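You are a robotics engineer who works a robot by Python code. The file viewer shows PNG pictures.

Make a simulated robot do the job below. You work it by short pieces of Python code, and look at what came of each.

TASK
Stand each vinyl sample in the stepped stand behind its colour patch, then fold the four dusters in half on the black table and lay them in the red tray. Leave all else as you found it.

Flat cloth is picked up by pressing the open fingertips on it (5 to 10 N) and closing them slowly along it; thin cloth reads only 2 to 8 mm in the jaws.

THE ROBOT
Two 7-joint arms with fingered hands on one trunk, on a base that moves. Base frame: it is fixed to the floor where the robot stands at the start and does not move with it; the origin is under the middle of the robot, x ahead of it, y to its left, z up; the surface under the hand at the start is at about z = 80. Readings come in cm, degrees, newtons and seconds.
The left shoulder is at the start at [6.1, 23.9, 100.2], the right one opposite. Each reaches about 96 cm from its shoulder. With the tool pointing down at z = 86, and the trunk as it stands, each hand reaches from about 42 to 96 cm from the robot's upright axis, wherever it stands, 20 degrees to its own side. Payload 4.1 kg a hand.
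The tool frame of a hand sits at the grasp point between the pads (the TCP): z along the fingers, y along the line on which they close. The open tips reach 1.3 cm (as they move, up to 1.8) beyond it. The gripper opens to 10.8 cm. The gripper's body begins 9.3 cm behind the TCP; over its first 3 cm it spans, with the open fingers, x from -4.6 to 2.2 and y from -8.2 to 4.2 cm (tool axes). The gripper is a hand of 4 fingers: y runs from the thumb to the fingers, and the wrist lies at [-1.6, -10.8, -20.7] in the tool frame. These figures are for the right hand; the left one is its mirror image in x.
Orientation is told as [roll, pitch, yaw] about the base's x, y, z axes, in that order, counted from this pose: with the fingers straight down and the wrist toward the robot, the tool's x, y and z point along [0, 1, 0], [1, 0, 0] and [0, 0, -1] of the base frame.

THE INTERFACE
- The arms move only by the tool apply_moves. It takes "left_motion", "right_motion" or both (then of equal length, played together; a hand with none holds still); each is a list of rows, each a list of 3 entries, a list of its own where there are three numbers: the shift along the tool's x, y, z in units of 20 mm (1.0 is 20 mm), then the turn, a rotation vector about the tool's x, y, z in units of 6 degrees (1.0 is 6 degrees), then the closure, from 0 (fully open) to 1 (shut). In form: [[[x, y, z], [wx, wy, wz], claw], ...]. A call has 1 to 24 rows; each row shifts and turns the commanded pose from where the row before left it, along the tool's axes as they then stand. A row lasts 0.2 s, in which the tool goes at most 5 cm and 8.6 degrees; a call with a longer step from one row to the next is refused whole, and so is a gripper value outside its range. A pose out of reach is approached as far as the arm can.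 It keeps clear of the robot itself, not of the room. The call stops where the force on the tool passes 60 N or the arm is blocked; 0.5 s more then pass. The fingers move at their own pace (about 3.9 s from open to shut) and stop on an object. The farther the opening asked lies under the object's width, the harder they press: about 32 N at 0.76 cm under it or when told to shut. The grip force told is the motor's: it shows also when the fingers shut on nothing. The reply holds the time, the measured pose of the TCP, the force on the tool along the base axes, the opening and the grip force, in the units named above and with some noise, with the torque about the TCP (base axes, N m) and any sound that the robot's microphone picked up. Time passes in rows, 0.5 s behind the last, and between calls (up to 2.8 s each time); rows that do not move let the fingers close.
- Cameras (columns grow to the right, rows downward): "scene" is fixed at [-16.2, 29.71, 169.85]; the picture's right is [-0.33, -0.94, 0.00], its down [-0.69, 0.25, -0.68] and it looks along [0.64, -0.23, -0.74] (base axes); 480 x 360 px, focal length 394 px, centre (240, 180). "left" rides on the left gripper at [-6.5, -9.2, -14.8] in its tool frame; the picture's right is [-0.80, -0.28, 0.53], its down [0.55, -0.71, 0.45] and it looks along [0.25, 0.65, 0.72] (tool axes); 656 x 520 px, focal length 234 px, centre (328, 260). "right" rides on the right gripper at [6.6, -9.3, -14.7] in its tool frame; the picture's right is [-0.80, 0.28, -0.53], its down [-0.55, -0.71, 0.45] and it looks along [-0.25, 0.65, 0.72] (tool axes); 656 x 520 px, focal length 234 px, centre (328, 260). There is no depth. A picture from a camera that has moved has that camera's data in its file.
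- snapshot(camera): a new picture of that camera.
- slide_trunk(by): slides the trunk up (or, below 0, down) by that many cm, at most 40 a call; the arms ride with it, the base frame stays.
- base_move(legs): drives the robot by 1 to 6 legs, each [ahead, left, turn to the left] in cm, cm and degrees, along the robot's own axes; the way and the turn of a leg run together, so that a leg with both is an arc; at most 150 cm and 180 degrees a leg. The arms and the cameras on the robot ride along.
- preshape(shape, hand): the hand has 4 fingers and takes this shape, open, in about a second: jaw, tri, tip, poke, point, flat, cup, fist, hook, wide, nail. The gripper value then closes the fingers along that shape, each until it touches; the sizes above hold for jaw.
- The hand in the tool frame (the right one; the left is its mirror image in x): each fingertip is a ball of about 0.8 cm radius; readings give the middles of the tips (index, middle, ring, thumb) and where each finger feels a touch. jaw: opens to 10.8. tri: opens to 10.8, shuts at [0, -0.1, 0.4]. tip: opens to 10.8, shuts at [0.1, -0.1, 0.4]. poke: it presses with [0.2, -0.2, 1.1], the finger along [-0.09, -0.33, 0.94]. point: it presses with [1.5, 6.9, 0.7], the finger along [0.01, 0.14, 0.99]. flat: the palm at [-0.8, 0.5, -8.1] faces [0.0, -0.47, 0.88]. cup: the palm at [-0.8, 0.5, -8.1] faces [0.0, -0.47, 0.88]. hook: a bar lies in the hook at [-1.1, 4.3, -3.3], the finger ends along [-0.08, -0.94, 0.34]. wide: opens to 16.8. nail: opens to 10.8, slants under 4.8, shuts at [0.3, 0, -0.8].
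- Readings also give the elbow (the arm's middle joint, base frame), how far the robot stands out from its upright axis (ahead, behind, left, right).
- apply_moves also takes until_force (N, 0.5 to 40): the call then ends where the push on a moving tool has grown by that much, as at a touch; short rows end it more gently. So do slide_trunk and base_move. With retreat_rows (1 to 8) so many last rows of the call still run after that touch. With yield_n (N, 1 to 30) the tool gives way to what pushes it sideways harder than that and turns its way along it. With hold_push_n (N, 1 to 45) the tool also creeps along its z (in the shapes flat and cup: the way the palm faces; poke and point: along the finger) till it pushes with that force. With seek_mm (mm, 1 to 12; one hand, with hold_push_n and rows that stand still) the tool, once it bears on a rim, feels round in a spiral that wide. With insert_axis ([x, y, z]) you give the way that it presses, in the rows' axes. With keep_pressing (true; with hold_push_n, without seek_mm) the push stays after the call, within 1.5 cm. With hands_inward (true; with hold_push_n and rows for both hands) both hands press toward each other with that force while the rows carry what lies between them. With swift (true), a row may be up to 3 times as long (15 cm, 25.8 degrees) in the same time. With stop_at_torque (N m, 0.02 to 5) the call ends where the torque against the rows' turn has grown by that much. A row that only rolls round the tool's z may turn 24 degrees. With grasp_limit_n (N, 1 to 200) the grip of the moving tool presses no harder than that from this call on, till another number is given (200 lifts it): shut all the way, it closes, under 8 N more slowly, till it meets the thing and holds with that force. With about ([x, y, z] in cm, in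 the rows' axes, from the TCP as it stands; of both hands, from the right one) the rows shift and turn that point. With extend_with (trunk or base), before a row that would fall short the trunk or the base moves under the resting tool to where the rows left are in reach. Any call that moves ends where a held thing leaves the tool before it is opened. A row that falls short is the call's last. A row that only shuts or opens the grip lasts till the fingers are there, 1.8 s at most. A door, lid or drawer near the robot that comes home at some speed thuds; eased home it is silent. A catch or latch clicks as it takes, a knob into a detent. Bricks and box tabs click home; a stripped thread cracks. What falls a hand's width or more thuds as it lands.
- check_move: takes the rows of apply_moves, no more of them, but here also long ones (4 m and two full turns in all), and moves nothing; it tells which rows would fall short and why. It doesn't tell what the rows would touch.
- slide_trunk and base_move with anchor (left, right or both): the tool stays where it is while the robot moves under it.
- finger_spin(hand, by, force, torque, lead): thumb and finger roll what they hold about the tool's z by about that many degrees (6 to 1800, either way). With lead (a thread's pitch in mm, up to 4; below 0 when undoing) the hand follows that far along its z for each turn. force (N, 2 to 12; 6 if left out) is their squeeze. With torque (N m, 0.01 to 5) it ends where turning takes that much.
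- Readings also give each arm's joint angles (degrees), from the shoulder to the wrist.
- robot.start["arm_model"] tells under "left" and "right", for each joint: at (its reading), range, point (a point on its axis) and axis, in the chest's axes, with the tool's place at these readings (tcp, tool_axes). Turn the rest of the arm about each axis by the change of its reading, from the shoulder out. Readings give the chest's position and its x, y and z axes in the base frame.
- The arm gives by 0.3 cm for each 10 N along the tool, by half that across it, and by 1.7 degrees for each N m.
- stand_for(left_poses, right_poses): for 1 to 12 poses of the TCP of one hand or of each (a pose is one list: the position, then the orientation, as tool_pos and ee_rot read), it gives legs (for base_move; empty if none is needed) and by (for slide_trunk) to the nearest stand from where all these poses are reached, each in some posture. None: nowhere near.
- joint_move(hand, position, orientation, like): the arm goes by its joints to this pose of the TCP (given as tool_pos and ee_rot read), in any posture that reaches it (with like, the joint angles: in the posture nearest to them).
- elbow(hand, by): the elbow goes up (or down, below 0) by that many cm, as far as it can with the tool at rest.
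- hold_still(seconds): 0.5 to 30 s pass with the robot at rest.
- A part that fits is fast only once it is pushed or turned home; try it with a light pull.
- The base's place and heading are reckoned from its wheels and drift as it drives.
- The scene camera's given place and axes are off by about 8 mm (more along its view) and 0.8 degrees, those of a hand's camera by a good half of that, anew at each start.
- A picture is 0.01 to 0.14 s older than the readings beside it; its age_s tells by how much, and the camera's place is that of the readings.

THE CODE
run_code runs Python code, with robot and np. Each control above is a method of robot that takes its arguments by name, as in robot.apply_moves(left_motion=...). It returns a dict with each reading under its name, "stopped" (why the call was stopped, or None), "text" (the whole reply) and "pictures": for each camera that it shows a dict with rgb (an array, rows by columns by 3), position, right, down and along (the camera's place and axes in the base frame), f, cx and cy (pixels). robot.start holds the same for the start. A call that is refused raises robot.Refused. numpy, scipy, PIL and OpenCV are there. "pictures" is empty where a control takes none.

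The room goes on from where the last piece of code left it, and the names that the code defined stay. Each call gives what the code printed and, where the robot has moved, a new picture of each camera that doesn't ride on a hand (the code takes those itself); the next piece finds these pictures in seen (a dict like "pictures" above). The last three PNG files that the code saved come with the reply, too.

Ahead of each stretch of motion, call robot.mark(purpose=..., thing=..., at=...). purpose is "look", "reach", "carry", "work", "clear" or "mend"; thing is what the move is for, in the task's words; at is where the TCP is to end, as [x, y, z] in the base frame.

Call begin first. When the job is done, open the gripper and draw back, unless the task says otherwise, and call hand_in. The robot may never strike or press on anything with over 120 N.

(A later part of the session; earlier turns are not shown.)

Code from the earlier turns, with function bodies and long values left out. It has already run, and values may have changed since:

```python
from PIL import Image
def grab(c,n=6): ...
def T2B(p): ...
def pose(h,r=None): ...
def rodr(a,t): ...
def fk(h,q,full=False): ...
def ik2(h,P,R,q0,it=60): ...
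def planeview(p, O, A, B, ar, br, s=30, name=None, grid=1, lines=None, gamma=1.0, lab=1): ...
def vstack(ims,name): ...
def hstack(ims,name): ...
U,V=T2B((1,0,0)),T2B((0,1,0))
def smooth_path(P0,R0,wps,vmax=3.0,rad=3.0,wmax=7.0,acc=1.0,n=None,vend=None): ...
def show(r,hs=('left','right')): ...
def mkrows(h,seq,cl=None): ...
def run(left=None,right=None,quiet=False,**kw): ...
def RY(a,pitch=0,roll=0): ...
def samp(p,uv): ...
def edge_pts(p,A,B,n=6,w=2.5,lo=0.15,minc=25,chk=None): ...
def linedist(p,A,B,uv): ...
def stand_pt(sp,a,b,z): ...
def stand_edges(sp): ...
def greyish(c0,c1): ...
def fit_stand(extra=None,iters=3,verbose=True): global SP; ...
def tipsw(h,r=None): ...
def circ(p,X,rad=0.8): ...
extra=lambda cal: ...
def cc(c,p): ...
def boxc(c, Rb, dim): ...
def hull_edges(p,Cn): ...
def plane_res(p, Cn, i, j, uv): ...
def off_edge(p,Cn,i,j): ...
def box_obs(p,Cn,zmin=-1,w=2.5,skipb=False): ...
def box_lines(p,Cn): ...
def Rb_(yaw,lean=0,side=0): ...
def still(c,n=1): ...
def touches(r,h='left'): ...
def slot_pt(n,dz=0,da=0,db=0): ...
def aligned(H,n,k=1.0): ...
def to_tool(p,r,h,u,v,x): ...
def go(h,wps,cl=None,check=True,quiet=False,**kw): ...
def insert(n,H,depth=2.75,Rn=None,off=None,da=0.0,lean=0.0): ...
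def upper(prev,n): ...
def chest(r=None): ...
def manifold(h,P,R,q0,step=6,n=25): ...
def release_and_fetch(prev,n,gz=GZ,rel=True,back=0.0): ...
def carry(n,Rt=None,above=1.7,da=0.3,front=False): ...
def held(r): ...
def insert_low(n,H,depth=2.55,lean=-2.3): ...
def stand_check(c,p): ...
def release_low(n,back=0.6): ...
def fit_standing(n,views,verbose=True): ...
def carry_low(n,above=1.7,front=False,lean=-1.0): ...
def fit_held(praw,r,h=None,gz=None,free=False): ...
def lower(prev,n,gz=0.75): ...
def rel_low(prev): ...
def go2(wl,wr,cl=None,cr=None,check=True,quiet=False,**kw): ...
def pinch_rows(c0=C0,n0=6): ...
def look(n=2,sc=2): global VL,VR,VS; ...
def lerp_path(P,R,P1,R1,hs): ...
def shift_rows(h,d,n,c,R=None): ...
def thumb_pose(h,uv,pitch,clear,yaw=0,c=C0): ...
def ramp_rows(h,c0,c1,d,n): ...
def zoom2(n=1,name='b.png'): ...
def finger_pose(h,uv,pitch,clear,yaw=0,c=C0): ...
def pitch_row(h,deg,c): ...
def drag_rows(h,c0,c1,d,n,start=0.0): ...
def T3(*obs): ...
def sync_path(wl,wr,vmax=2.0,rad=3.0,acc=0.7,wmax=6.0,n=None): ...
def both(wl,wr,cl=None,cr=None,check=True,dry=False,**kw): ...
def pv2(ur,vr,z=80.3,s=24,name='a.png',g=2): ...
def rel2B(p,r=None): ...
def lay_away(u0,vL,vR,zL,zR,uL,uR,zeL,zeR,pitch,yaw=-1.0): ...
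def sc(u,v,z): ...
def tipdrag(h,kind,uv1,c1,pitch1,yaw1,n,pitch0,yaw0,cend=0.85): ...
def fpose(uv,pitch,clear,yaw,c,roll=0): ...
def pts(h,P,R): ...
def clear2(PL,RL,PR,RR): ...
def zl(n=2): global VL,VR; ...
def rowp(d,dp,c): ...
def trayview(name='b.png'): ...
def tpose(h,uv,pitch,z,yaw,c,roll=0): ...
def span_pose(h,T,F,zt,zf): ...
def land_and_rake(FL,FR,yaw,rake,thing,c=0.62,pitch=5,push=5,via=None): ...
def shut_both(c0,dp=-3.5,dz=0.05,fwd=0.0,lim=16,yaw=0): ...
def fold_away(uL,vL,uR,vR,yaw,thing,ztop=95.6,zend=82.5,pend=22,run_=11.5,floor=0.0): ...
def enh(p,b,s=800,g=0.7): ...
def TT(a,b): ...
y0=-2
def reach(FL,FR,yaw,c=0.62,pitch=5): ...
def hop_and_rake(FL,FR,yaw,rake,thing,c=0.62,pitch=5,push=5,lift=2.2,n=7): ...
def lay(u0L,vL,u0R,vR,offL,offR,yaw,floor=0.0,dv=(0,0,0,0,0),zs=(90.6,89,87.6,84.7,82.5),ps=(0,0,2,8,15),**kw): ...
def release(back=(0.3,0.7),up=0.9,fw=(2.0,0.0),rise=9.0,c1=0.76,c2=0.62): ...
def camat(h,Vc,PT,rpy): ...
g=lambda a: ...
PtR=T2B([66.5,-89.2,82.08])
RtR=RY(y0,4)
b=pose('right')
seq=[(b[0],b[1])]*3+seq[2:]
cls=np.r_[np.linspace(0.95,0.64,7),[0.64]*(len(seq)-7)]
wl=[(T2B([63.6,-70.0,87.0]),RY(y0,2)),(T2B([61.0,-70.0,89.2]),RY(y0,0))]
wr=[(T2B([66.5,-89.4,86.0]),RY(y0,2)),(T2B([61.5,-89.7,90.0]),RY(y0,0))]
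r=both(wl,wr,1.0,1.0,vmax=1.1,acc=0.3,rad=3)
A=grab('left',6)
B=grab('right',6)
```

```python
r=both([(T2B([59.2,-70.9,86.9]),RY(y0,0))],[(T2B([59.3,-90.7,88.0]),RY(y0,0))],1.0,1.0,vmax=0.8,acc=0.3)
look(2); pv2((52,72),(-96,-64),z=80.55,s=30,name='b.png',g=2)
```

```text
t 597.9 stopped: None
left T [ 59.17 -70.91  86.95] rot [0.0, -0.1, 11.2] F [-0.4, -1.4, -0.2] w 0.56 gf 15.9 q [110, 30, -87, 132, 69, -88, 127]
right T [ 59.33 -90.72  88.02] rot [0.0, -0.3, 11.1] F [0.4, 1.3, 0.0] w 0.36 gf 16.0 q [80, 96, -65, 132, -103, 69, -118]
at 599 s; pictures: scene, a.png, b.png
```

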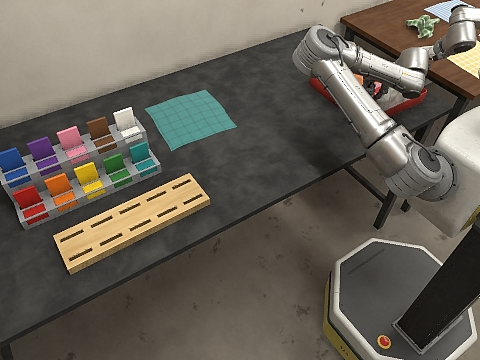

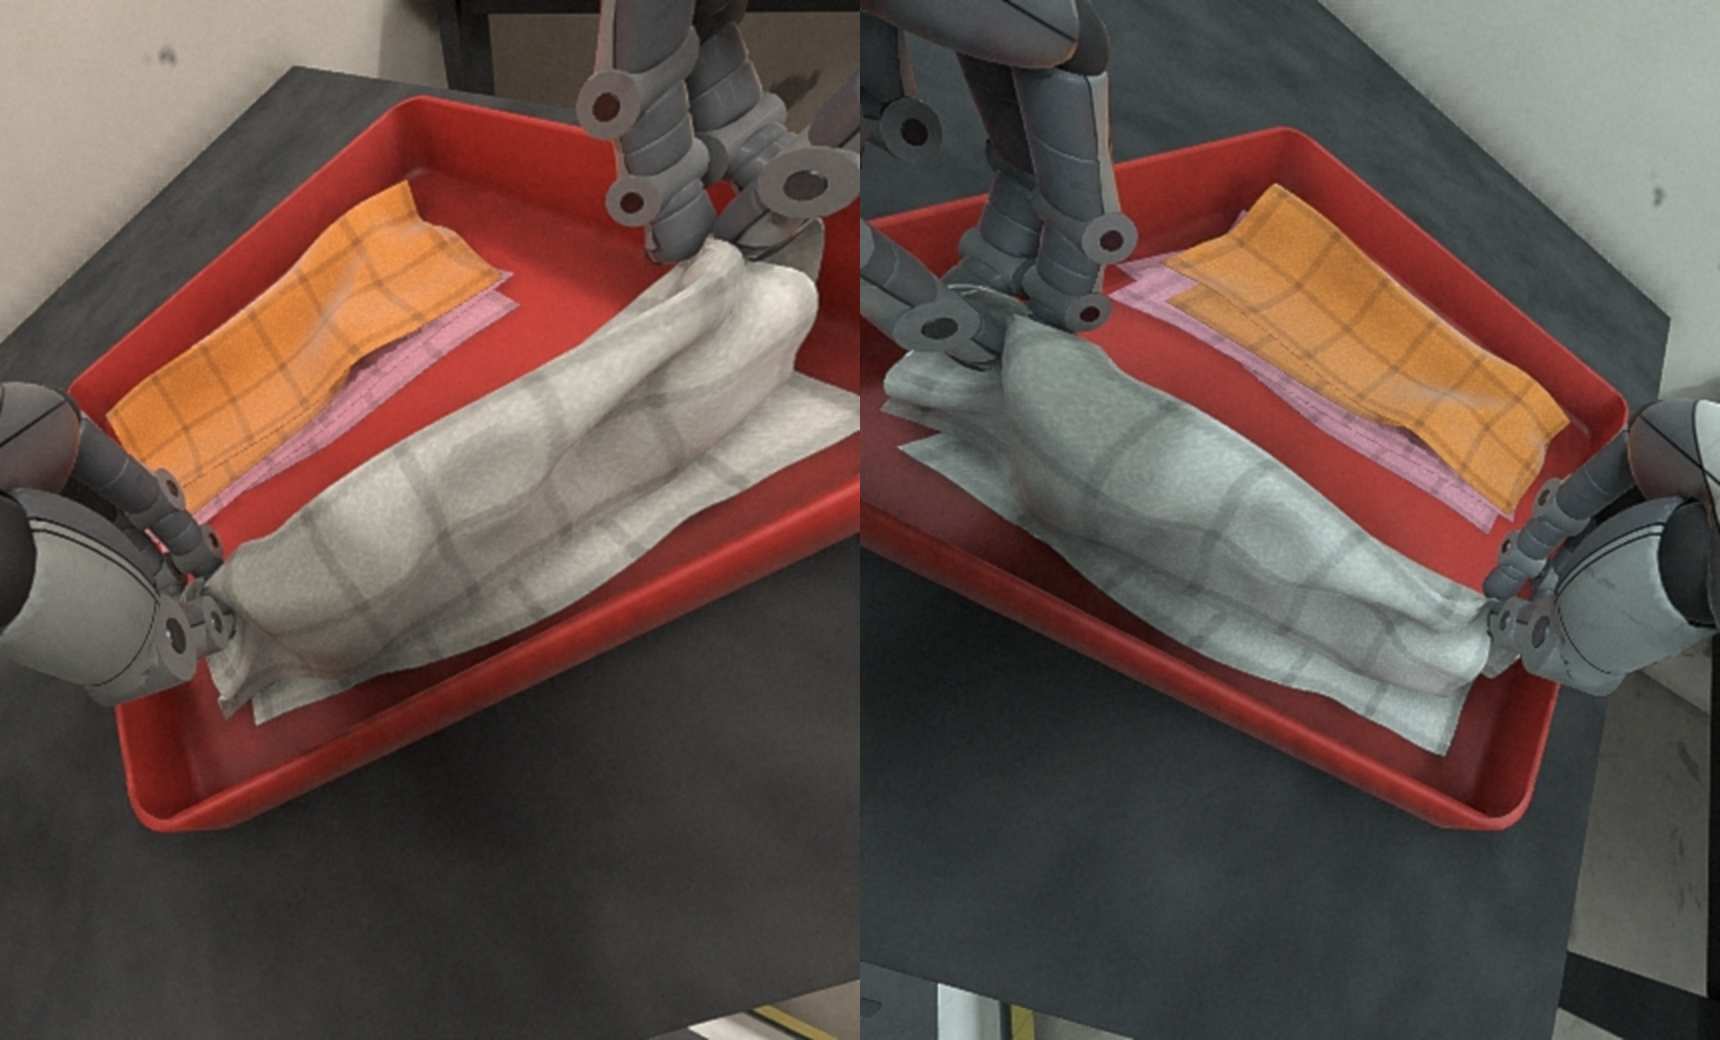

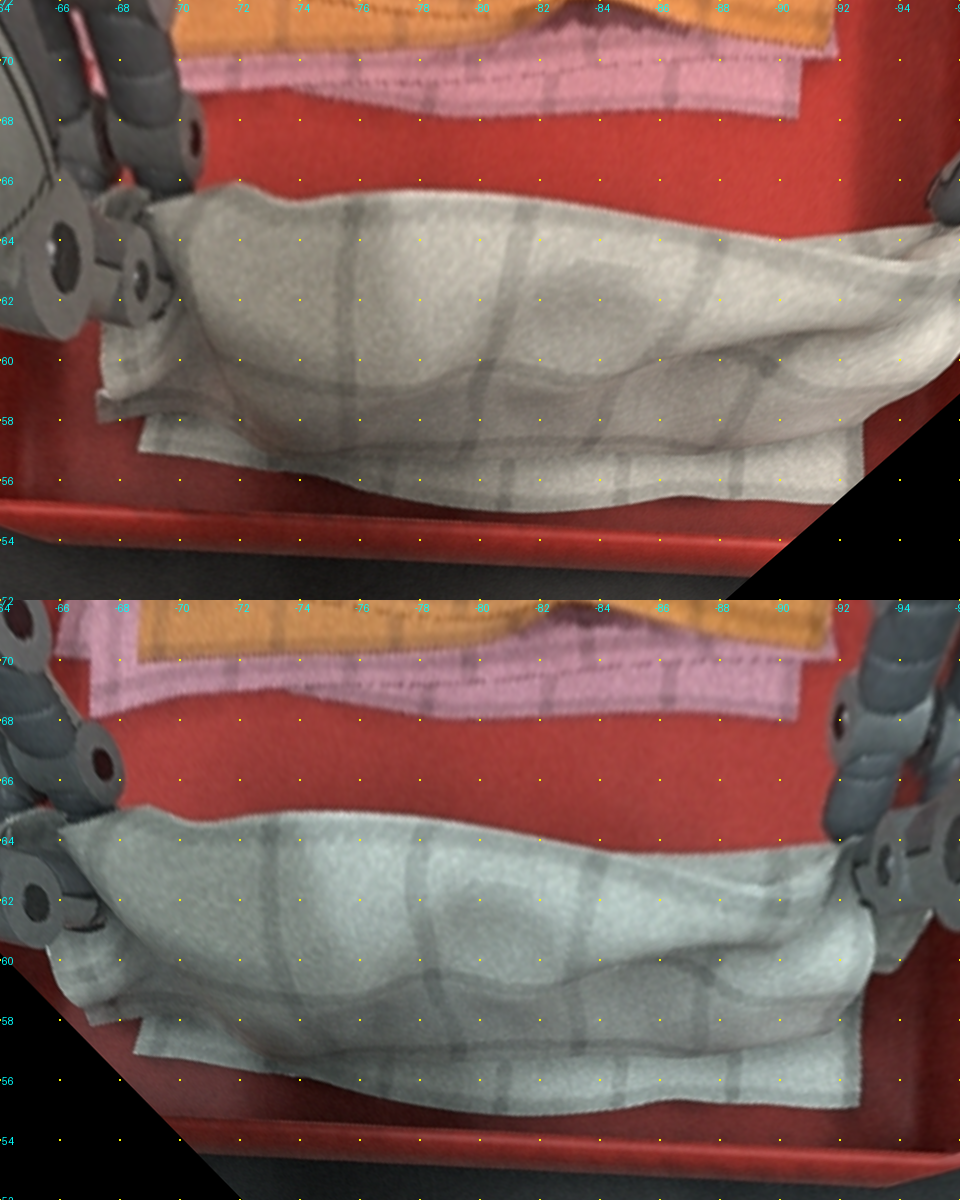

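```python
A=grab('left',6);B=grab('right',6)
vstack([g(A['rgb']).crop((316,150,656,380)).resize((1360,920),Image.BICUBIC),g(B['rgb']).crop((0,160,340,390)).resize((1360,920),Image.BICUBIC)],'b.png')
print('NL',TT((225,720),(880,412)))
print('edge st2',TT((470,596),(1205,598)),'st3',TT((563,543),(1283,637)),'st4',TT((673,455),(1378,681)))
```

```text
NL (array([ 57.55, -67.6 ,  81.3 ]), [array([0.5, 0.7]), array([ 0.8, -0.9])])
edge st2 (array([ 57.46, -79.57,  78.91]), [array([0.9, 0.9]), array([ 0.6, -1. ])]) st3 (array([ 57.02, -83.41,  80.04]), [array([0.7, 0.6]), array([ 0.4, -0.7])]) st4 (array([ 57.21, -88.12,  80.63]), [array([4.8, 2.9]), array([ 1.3, -3.6])])
at 602 s; pictures: b.png
```

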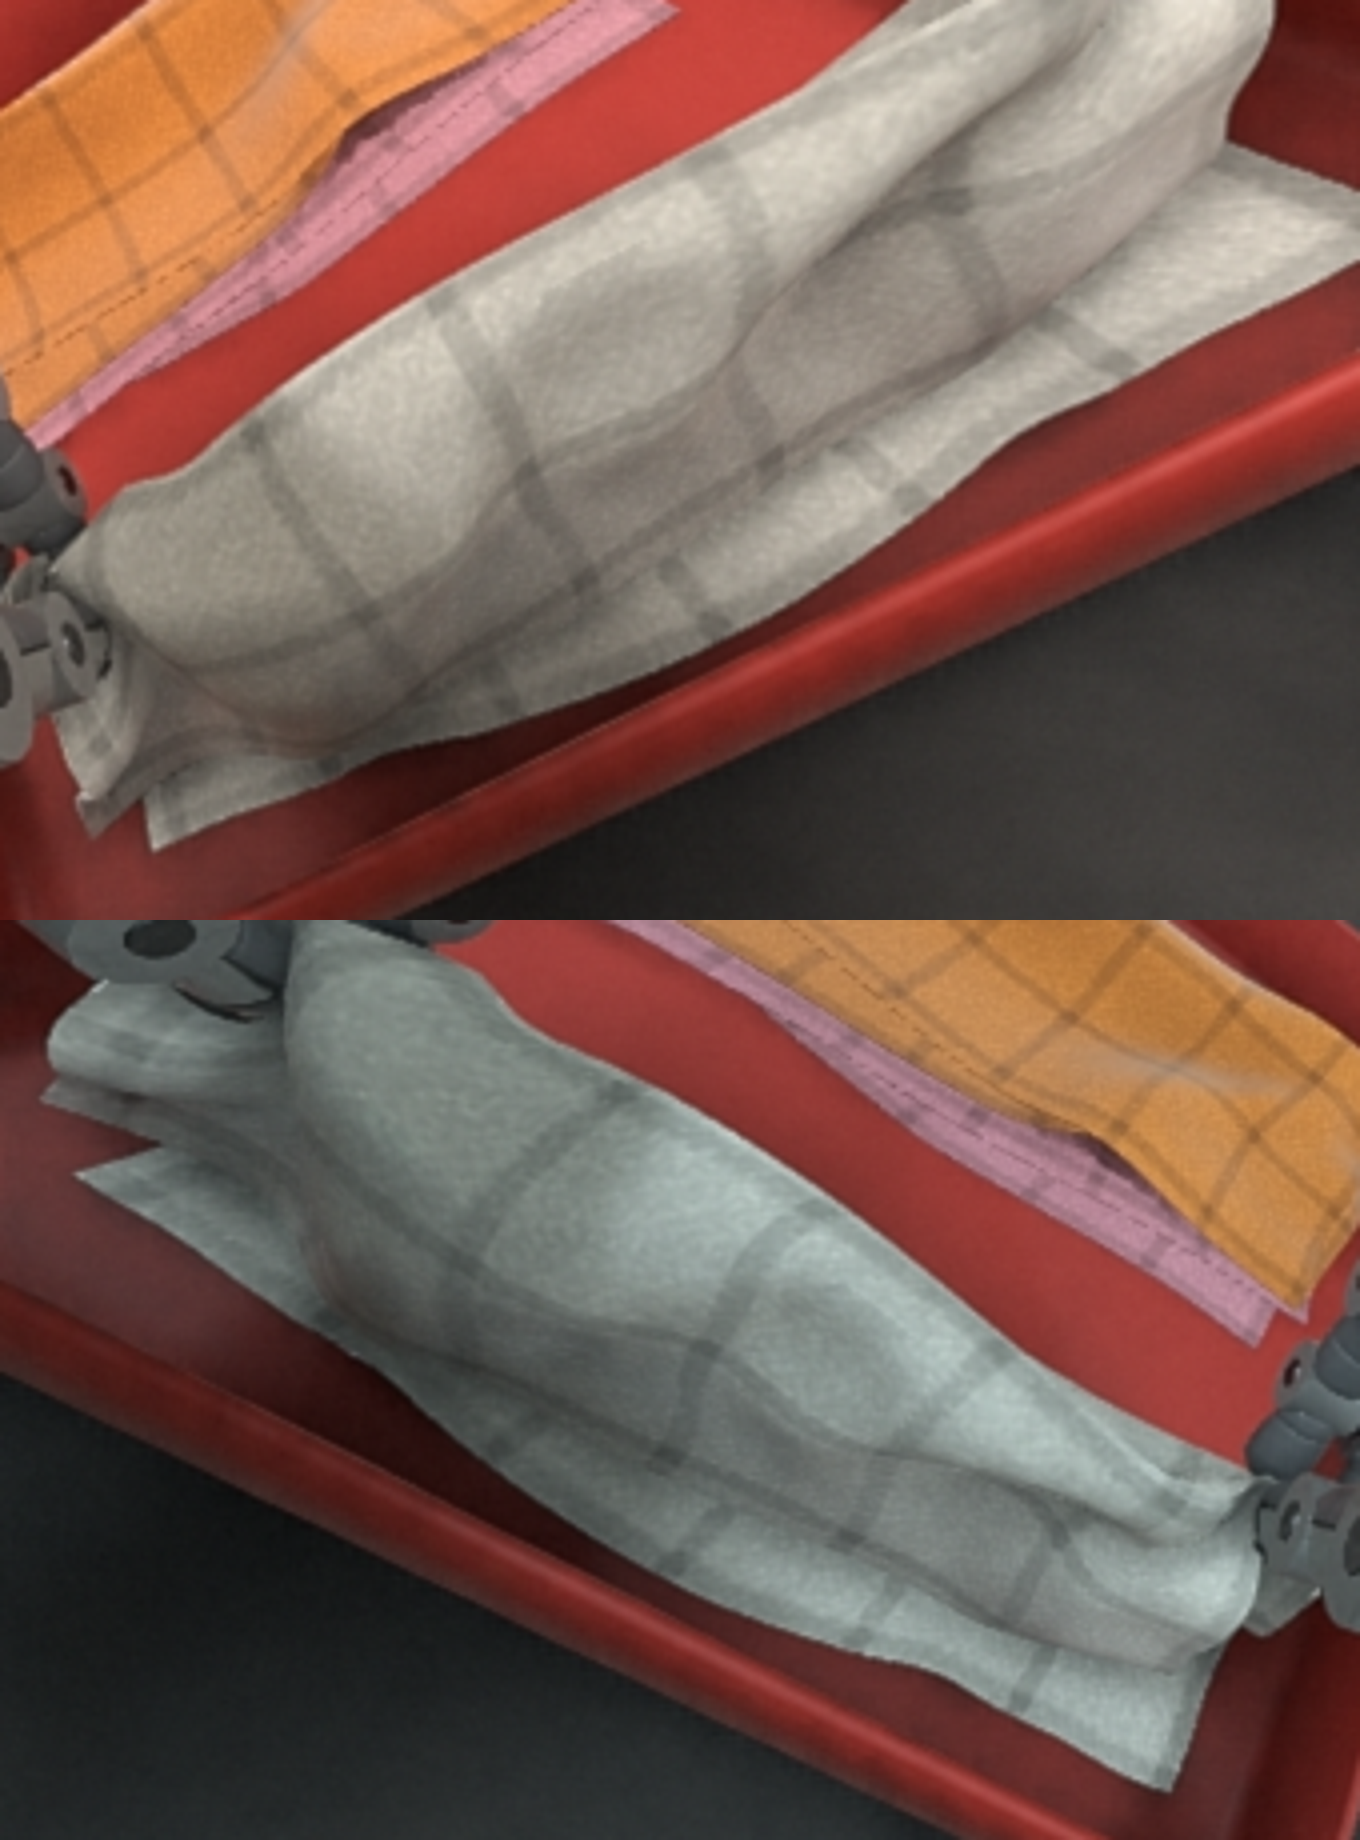

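```python
wl=[(T2B([60.5,-71.1,86.0]),RY(y0,3)),(T2B([63.0,-71.1,82.6]),RY(y0,16))]
wr=[(T2B([61.0,-91.0,86.8]),RY(y0,3)),(T2B([64.0,-91.0,82.6]),RY(y0,16))]
r=both(wl,wr,1.0,1.0,vmax=0.9,acc=0.35,rad=1.5)
print(touches(r,'left'),touches(r,'right'))
look(2); pv2((52,72),(-96,-64),z=80.7,s=30,name='b.png',g=2)
```

```text
t 605.0 stopped: None
left T [ 63.02 -71.1   82.61] rot [0.2, 15.5, 11.6] F [0.8, -0.7, -0.9] w 0.43 gf 15.8 q [104, 30, -87, 118, 79, -80, 111]
right T [ 63.98 -91.04  82.53] rot [-0.2, 15.8, 11.4] F [1.7, -0.6, -0.1] w 0.3 gf 15.7 q [78, 84, -72, 114, -96, 72, -130]
[] []
at 606 s; pictures: scene, a.png, b.png
```

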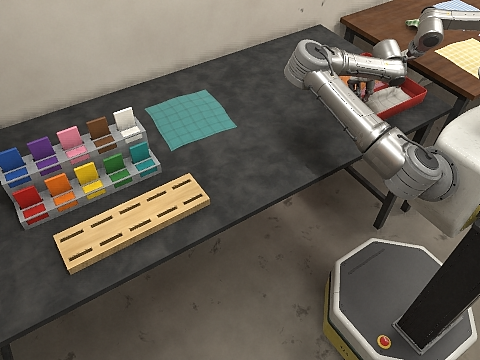

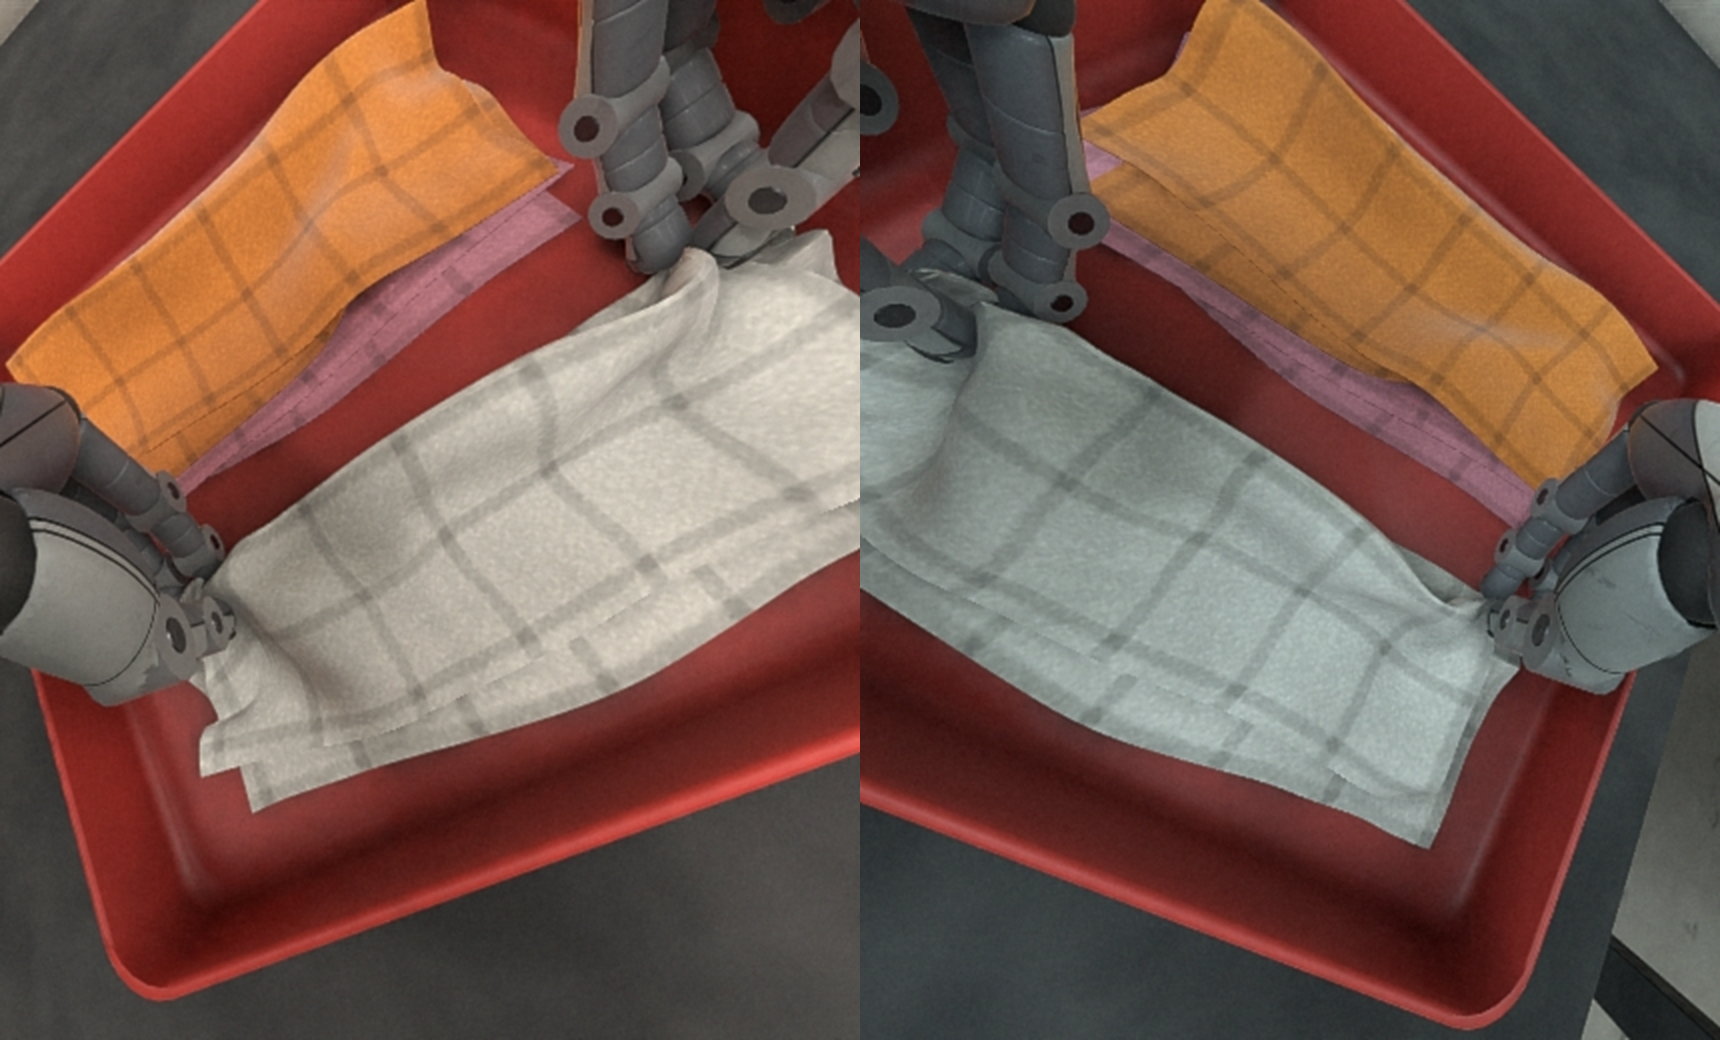

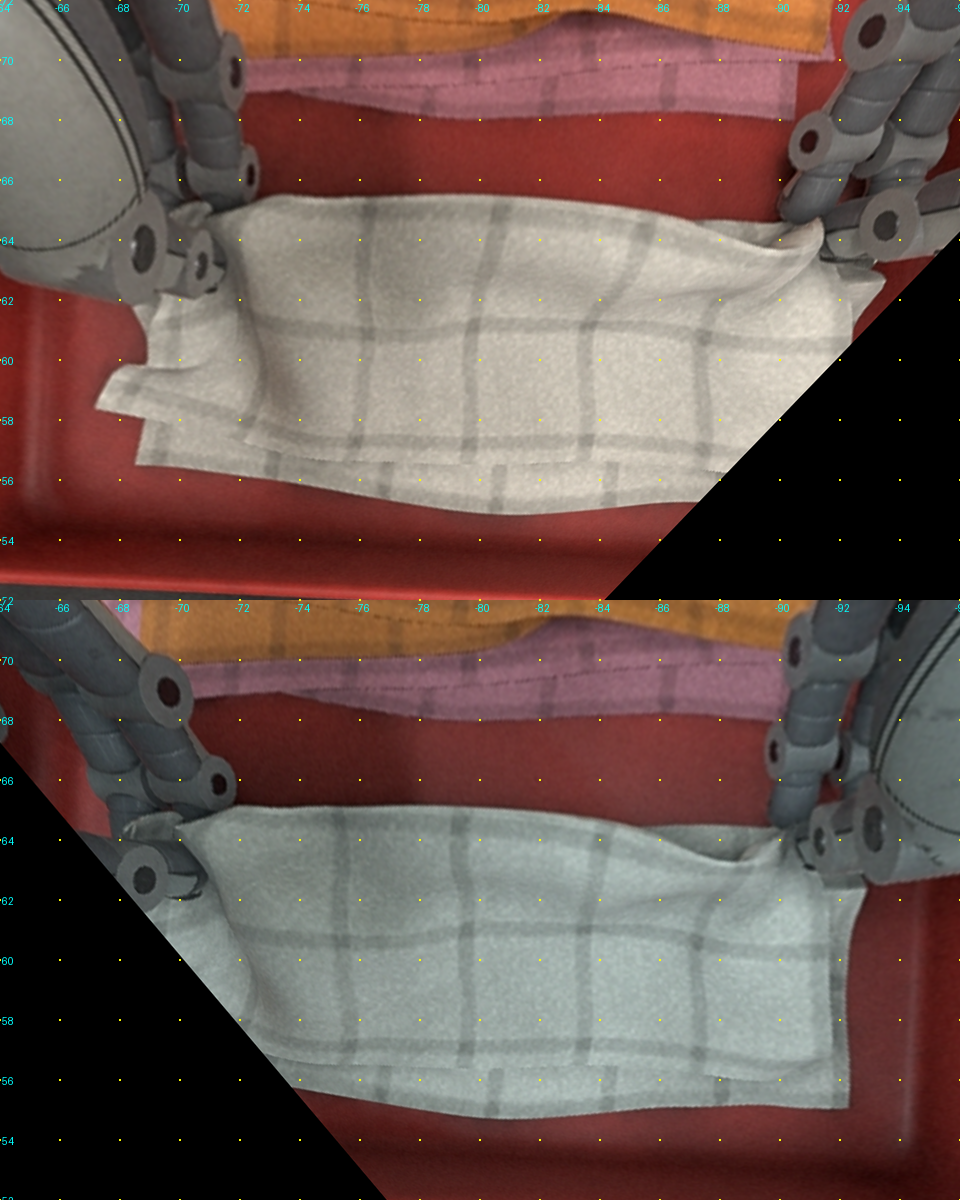

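```python
robot.mark(purpose='clear',thing='white duster',at=[float(x) for x in T2B([65,-71.1,92])])
r=release(back=(-1.0,-1.0),up=0.3,fw=(1.0,1.0),rise=9.0,c1=0.76,c2=0.62)
look(3); pv2((52,72),(-96,-64),z=80.8,s=30,name='b.png',g=2)
```

```text
t 609.1 stopped: None
left T [ 65.11 -71.14  91.87] rot [0.1, 15.7, 11.6] F [-2.3, -1.6, -0.7] w 3.89 gf 0.1 q [110, 33, -81, 112, 90, -83, 102]
right T [ 66.   -91.01  91.8 ] rot [-0.2, 15.8, 11.4] F [2.0, -0.9, -0.1] w 3.99 gf 0.1 q [86, 83, -67, 106, -88, 82, -136]
at 609 s; pictures: scene, a.png, b.png
```

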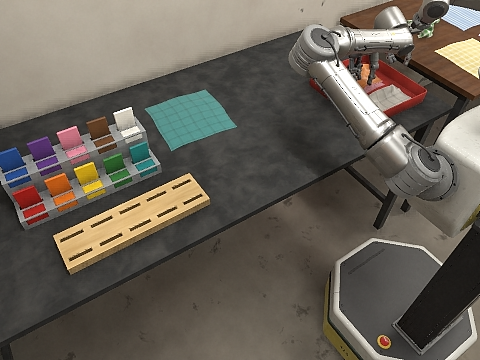

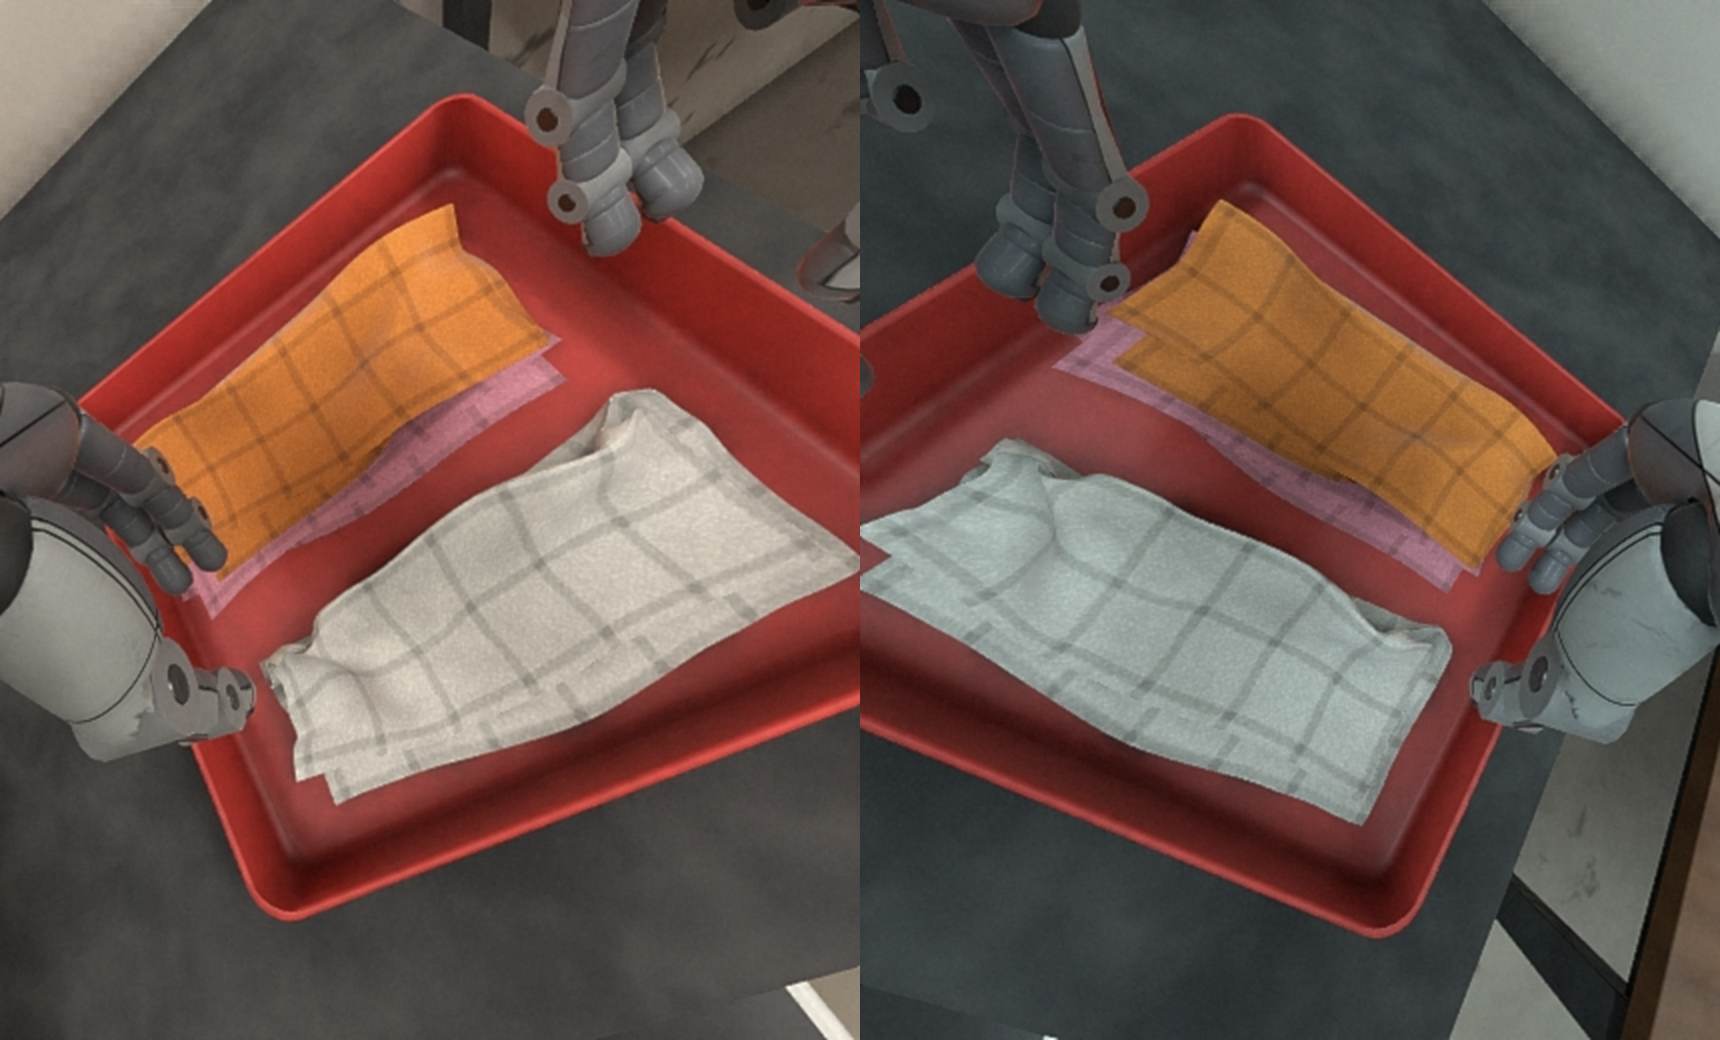

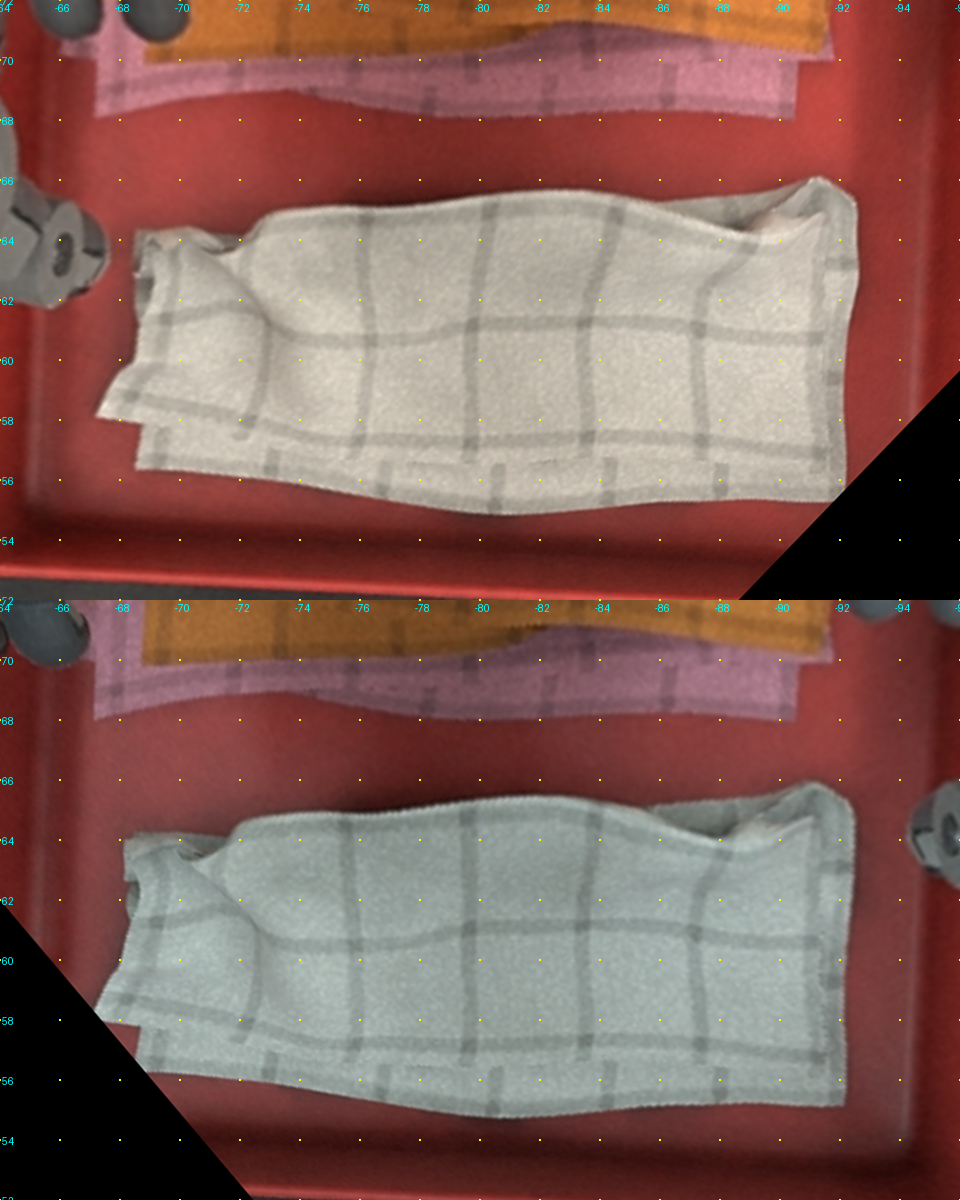

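```python
PL_=T2B([63.3,-70.6,82.05]);RL_=RY(y0,6);PR_=T2B([64.7,-90.3,82.05]);RR_=RY(y0,5)
print(clear2(PL_,RL_,PR_,RR_))
robot.mark(purpose='mend',thing='white duster',at=[float(x) for x in PL_])
r=both([(PL_+[0,0,3],RL_),(PL_,RL_)],[(PR_+[0,0,3],RR_),(PR_,RR_)],0.7,0.7,vmax=1.6,acc=0.5,rad=1.5)
print(touches(r,'left'),touches(r,'right'))
if r['stopped'] is None and max(abs(r['left_wrist_force'][2]),abs(r['right_wrist_force'][2]))<9:
    d=-0.4*U+np.array([0,0,-0.1])
    r=run(left=ramp_rows('left',0.7,1.0,d,7)+still(1.0,3),right=ramp_rows('right',0.7,1.0,d,7)+still(1.0,3),grasp_limit_n=16)
    print(r['left_fingertips'],r['right_fingertips'])
look(2)
```

```text
(1.1, 'cam', 'cam')
t 611.6 stopped: None
left T [ 63.28 -70.52  82.04] rot [0.2, 6.1, 11.2] F [-0.6, 0.1, -0.4] w 3.23 gf 0.0 q [104, 30, -91, 124, 68, -82, 119]
right T [ 64.73 -90.28  82.14] rot [-0.1, 5.4, 11.5] F [-1.2, -0.9, -0.9] w 3.27 gf 0.1 q [78, 86, -71, 121, -106, 67, -121]
[] []
t 615.7 stopped: None
left T [ 62.85 -70.51  82.06] rot [0.1, 6.1, 11.2] F [0.8, 1.3, 1.7] w 0.63 gf 16.0 q [104, 30, -91, 125, 67, -82, 119]
right T [ 64.27 -90.32  82.08] rot [-0.1, 5.4, 11.5] F [0.3, 0.2, -0.2] w 0.4 gf 16.3 q [77, 87, -71, 122, -106, 67, -121]
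  | left_mean force: [0.81, 1.35, 1.68]
  | right_mean force: [0.41, 0.22, 0.34]
[[-0.91, 0.96, 0.37], [1.0, 0.81, 0.21], [2.69, -0.4, -7.13], [-0.19, -0.51, 0.17]] [[0.92, 1.11, 0.33], [-0.95, 0.16, -0.07], [-2.67, -0.51, -7.07], [0.23, -0.34, 0.16]]
at 616 s; pictures: scene, a.png
```

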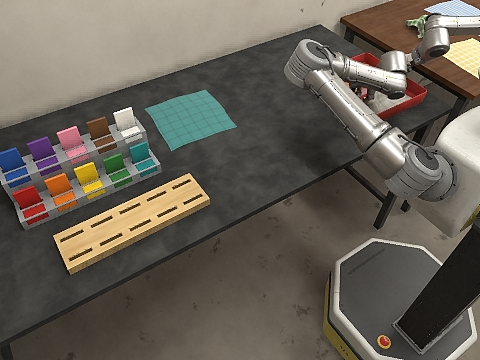

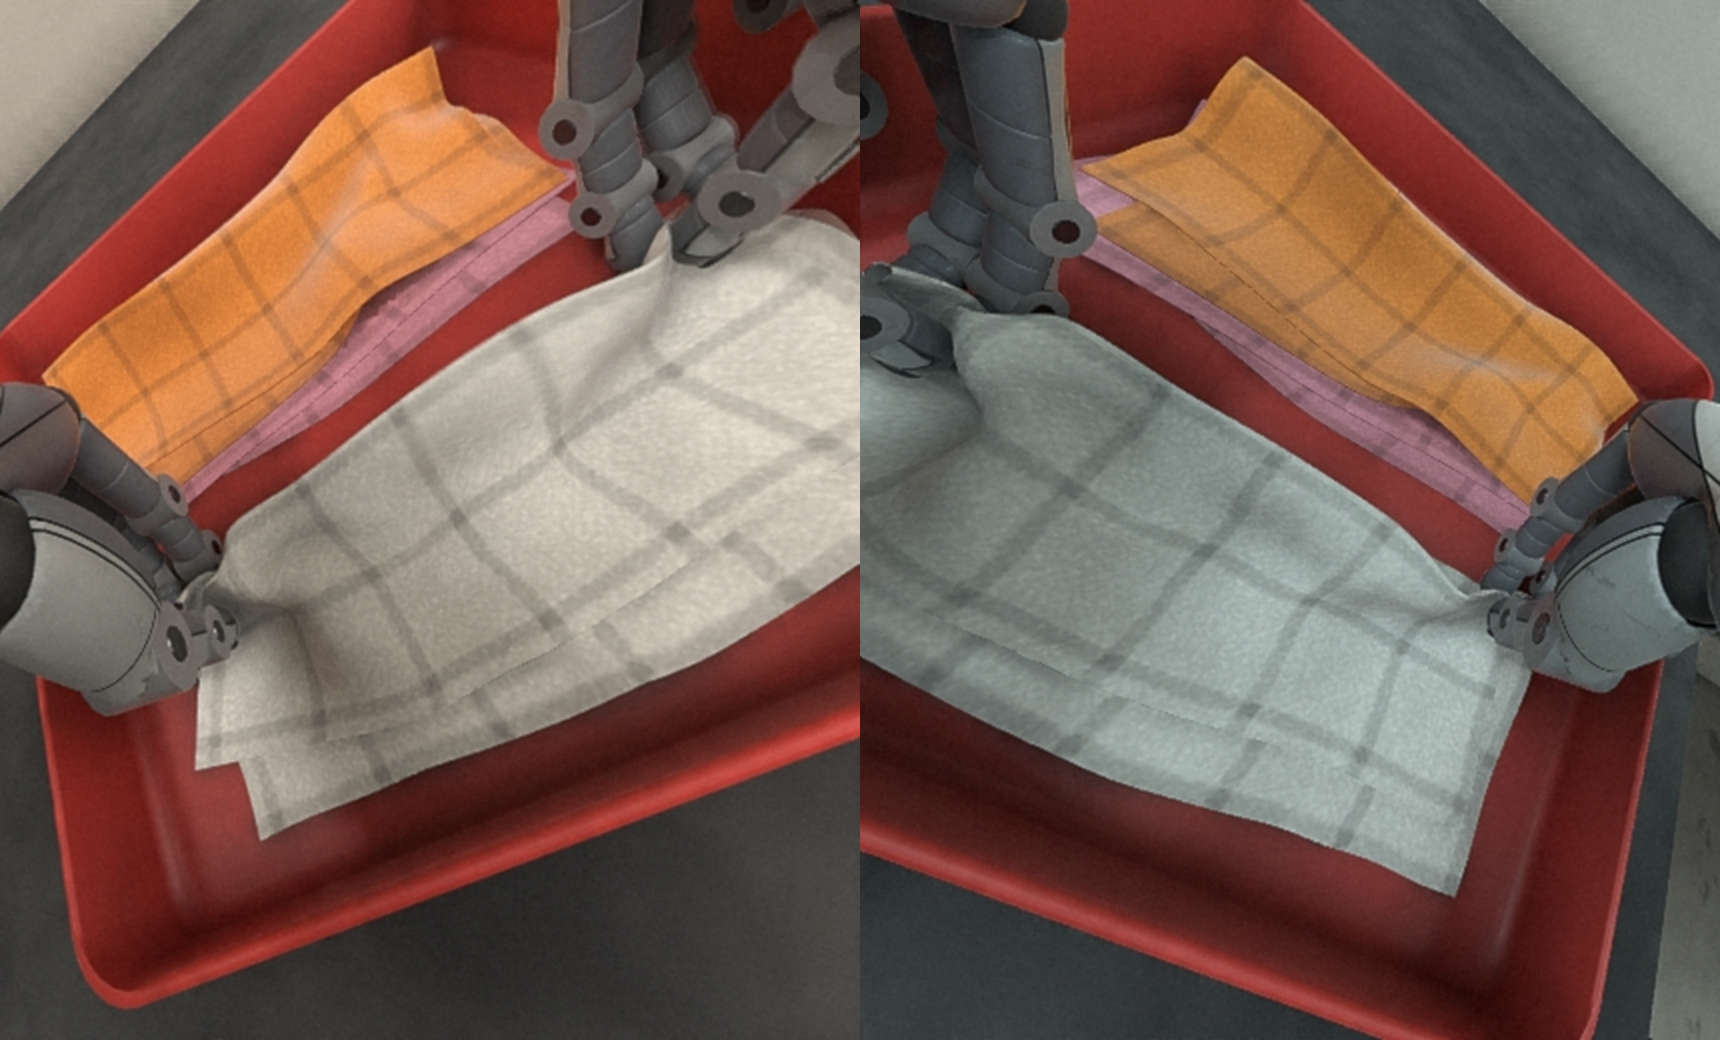

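```python
robot.mark(purpose='mend',thing='white duster',at=[float(x) for x in T2B([87,-35.5,95])])
wl=[(T2B([62,-70.5,98.5]),RY(y0,2)),(T2B([72,-52,99]),RY(-1,0)),(T2B([87,-35.5,95.5]),RY(0,0))]
wr=[(T2B([62.8,-90.3,98.5]),RY(y0,2)),(T2B([72.3,-71.8,99]),RY(-1,0)),(T2B([87,-55.3,95.5]),RY(0,0))]
a,b=sync_path(wl,wr,vmax=3.2,acc=0.4,rad=[3,10]); print(len(a),max(np.linalg.norm(np.diff([x[0] for x in a],axis=0),axis=1)))
r=both(wl,wr,1.0,1.0,vmax=3.4,acc=0.45,rad=[3,10])
look(2)
```

```text
24 3.8435377469848944
t 622.2 stopped: None
left T [ 86.86 -35.5   95.38] rot [0.1, -0.1, 13.4] F [-1.6, -1.5, -1.5] w 0.23 gf 16.3 q [98, 68, -86, 102, 76, -65, 62]
right T [ 87.09 -55.46  95.65] rot [0.1, -0.2, 13.0] F [-1.0, 1.3, -1.6] w 0.17 gf 15.8 q [104, 27, -72, 58, -108, 78, -126]
at 622 s; pictures: scene, a.png
```

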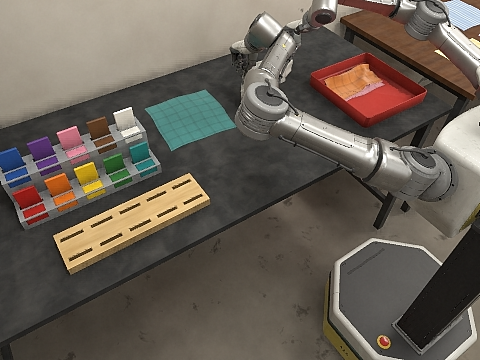

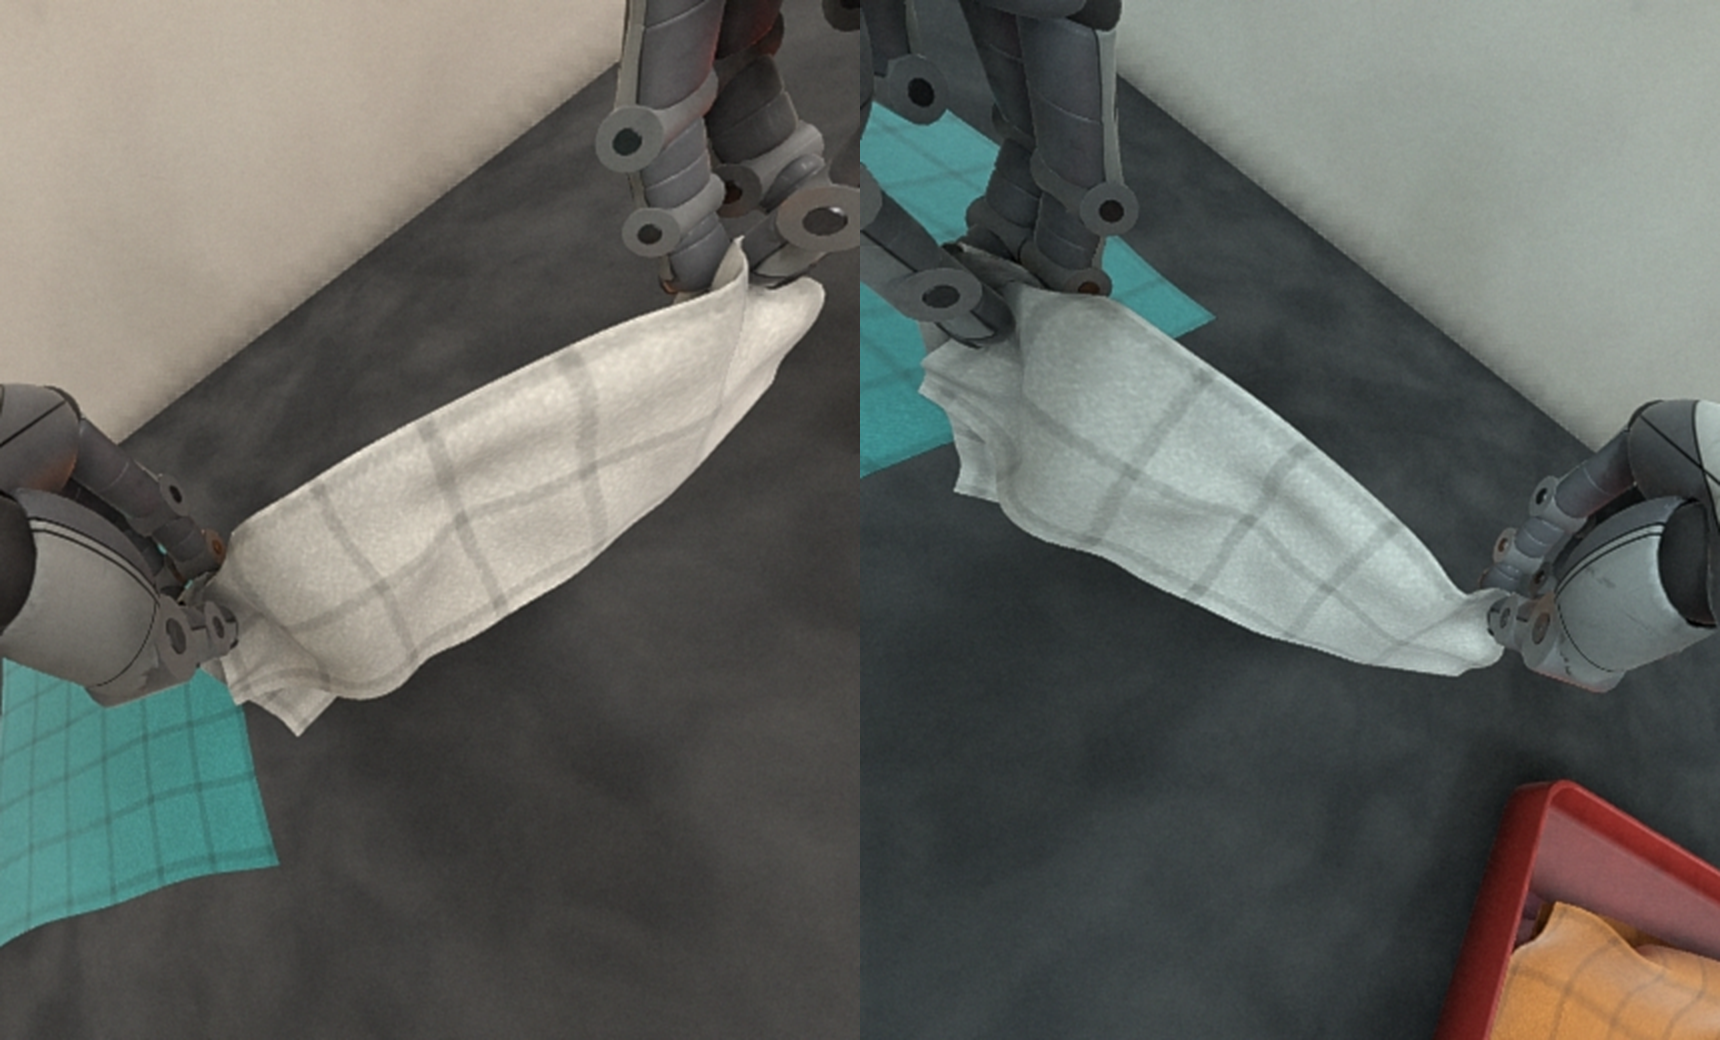

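```python
print('NL',TT((235,705),(918,390)));print('FL',TT((298,736),(955,491)));print('NR',TT((776,372),(1460,677)))
print('edge',TT((420,660),(1085,552)),TT((505,617),(1190,600)),TT((598,556),(1283,641)))
```

```text
NL (array([ 85.46, -33.04,  89.95]), [array([0.2, 0.4]), array([ 0.4, -0.3])])
FL (array([ 84.63, -33.3 ,  84.12]), [array([0.1, 0.3]), array([ 0.4, -0.3])])
NR (array([ 85.97, -56.03,  90.27]), [array([2.3, 1.7]), array([ 0.8, -1.6])])
edge (array([ 83.12, -41.05,  90.66]), [array([1.3, 1.9]), array([ 1.7, -1.8])]) (array([ 83.58, -44.49,  89.29]), [array([0.2, 0.2]), array([ 0.2, -0.2])]) (array([ 83.95, -48.35,  89.08]), [array([0.7, 0.7]), array([ 0.5, -0.7])])
at 622 s; pictures: none, as the robot has not moved
```

```python
wl=[(T2B([86,-35.5,92.3]),RY(0,-3)),(T2B([80,-35.5,88.3]),RY(0,-3)),(T2B([74,-35.5,87.6]),RY(0,0))]
wr=[(T2B([86,-55.4,92.3]),RY(0,-3)),(T2B([80,-55.4,88.3]),RY(0,-3)),(T2B([74,-55.4,87.6]),RY(0,0))]
r=both(wl,wr,1.0,1.0,vmax=1.4,acc=0.5,rad=2)
look(2)
```

```text
t 625.8 stopped: None
left T [ 74.07 -35.53  87.61] rot [-0.4, 0.1, 13.3] F [0.1, -1.4, -1.7] w 0.23 gf 16.0 q [91, 81, -87, 130, 62, -65, 80]
right T [ 73.97 -55.35  87.56] rot [0.0, 0.2, 13.2] F [0.8, 0.4, -2.6] w 0.17 gf 16.0 q [100, 34, -76, 92, -112, 82, -100]
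at 626 s; pictures: scene, a.png
```

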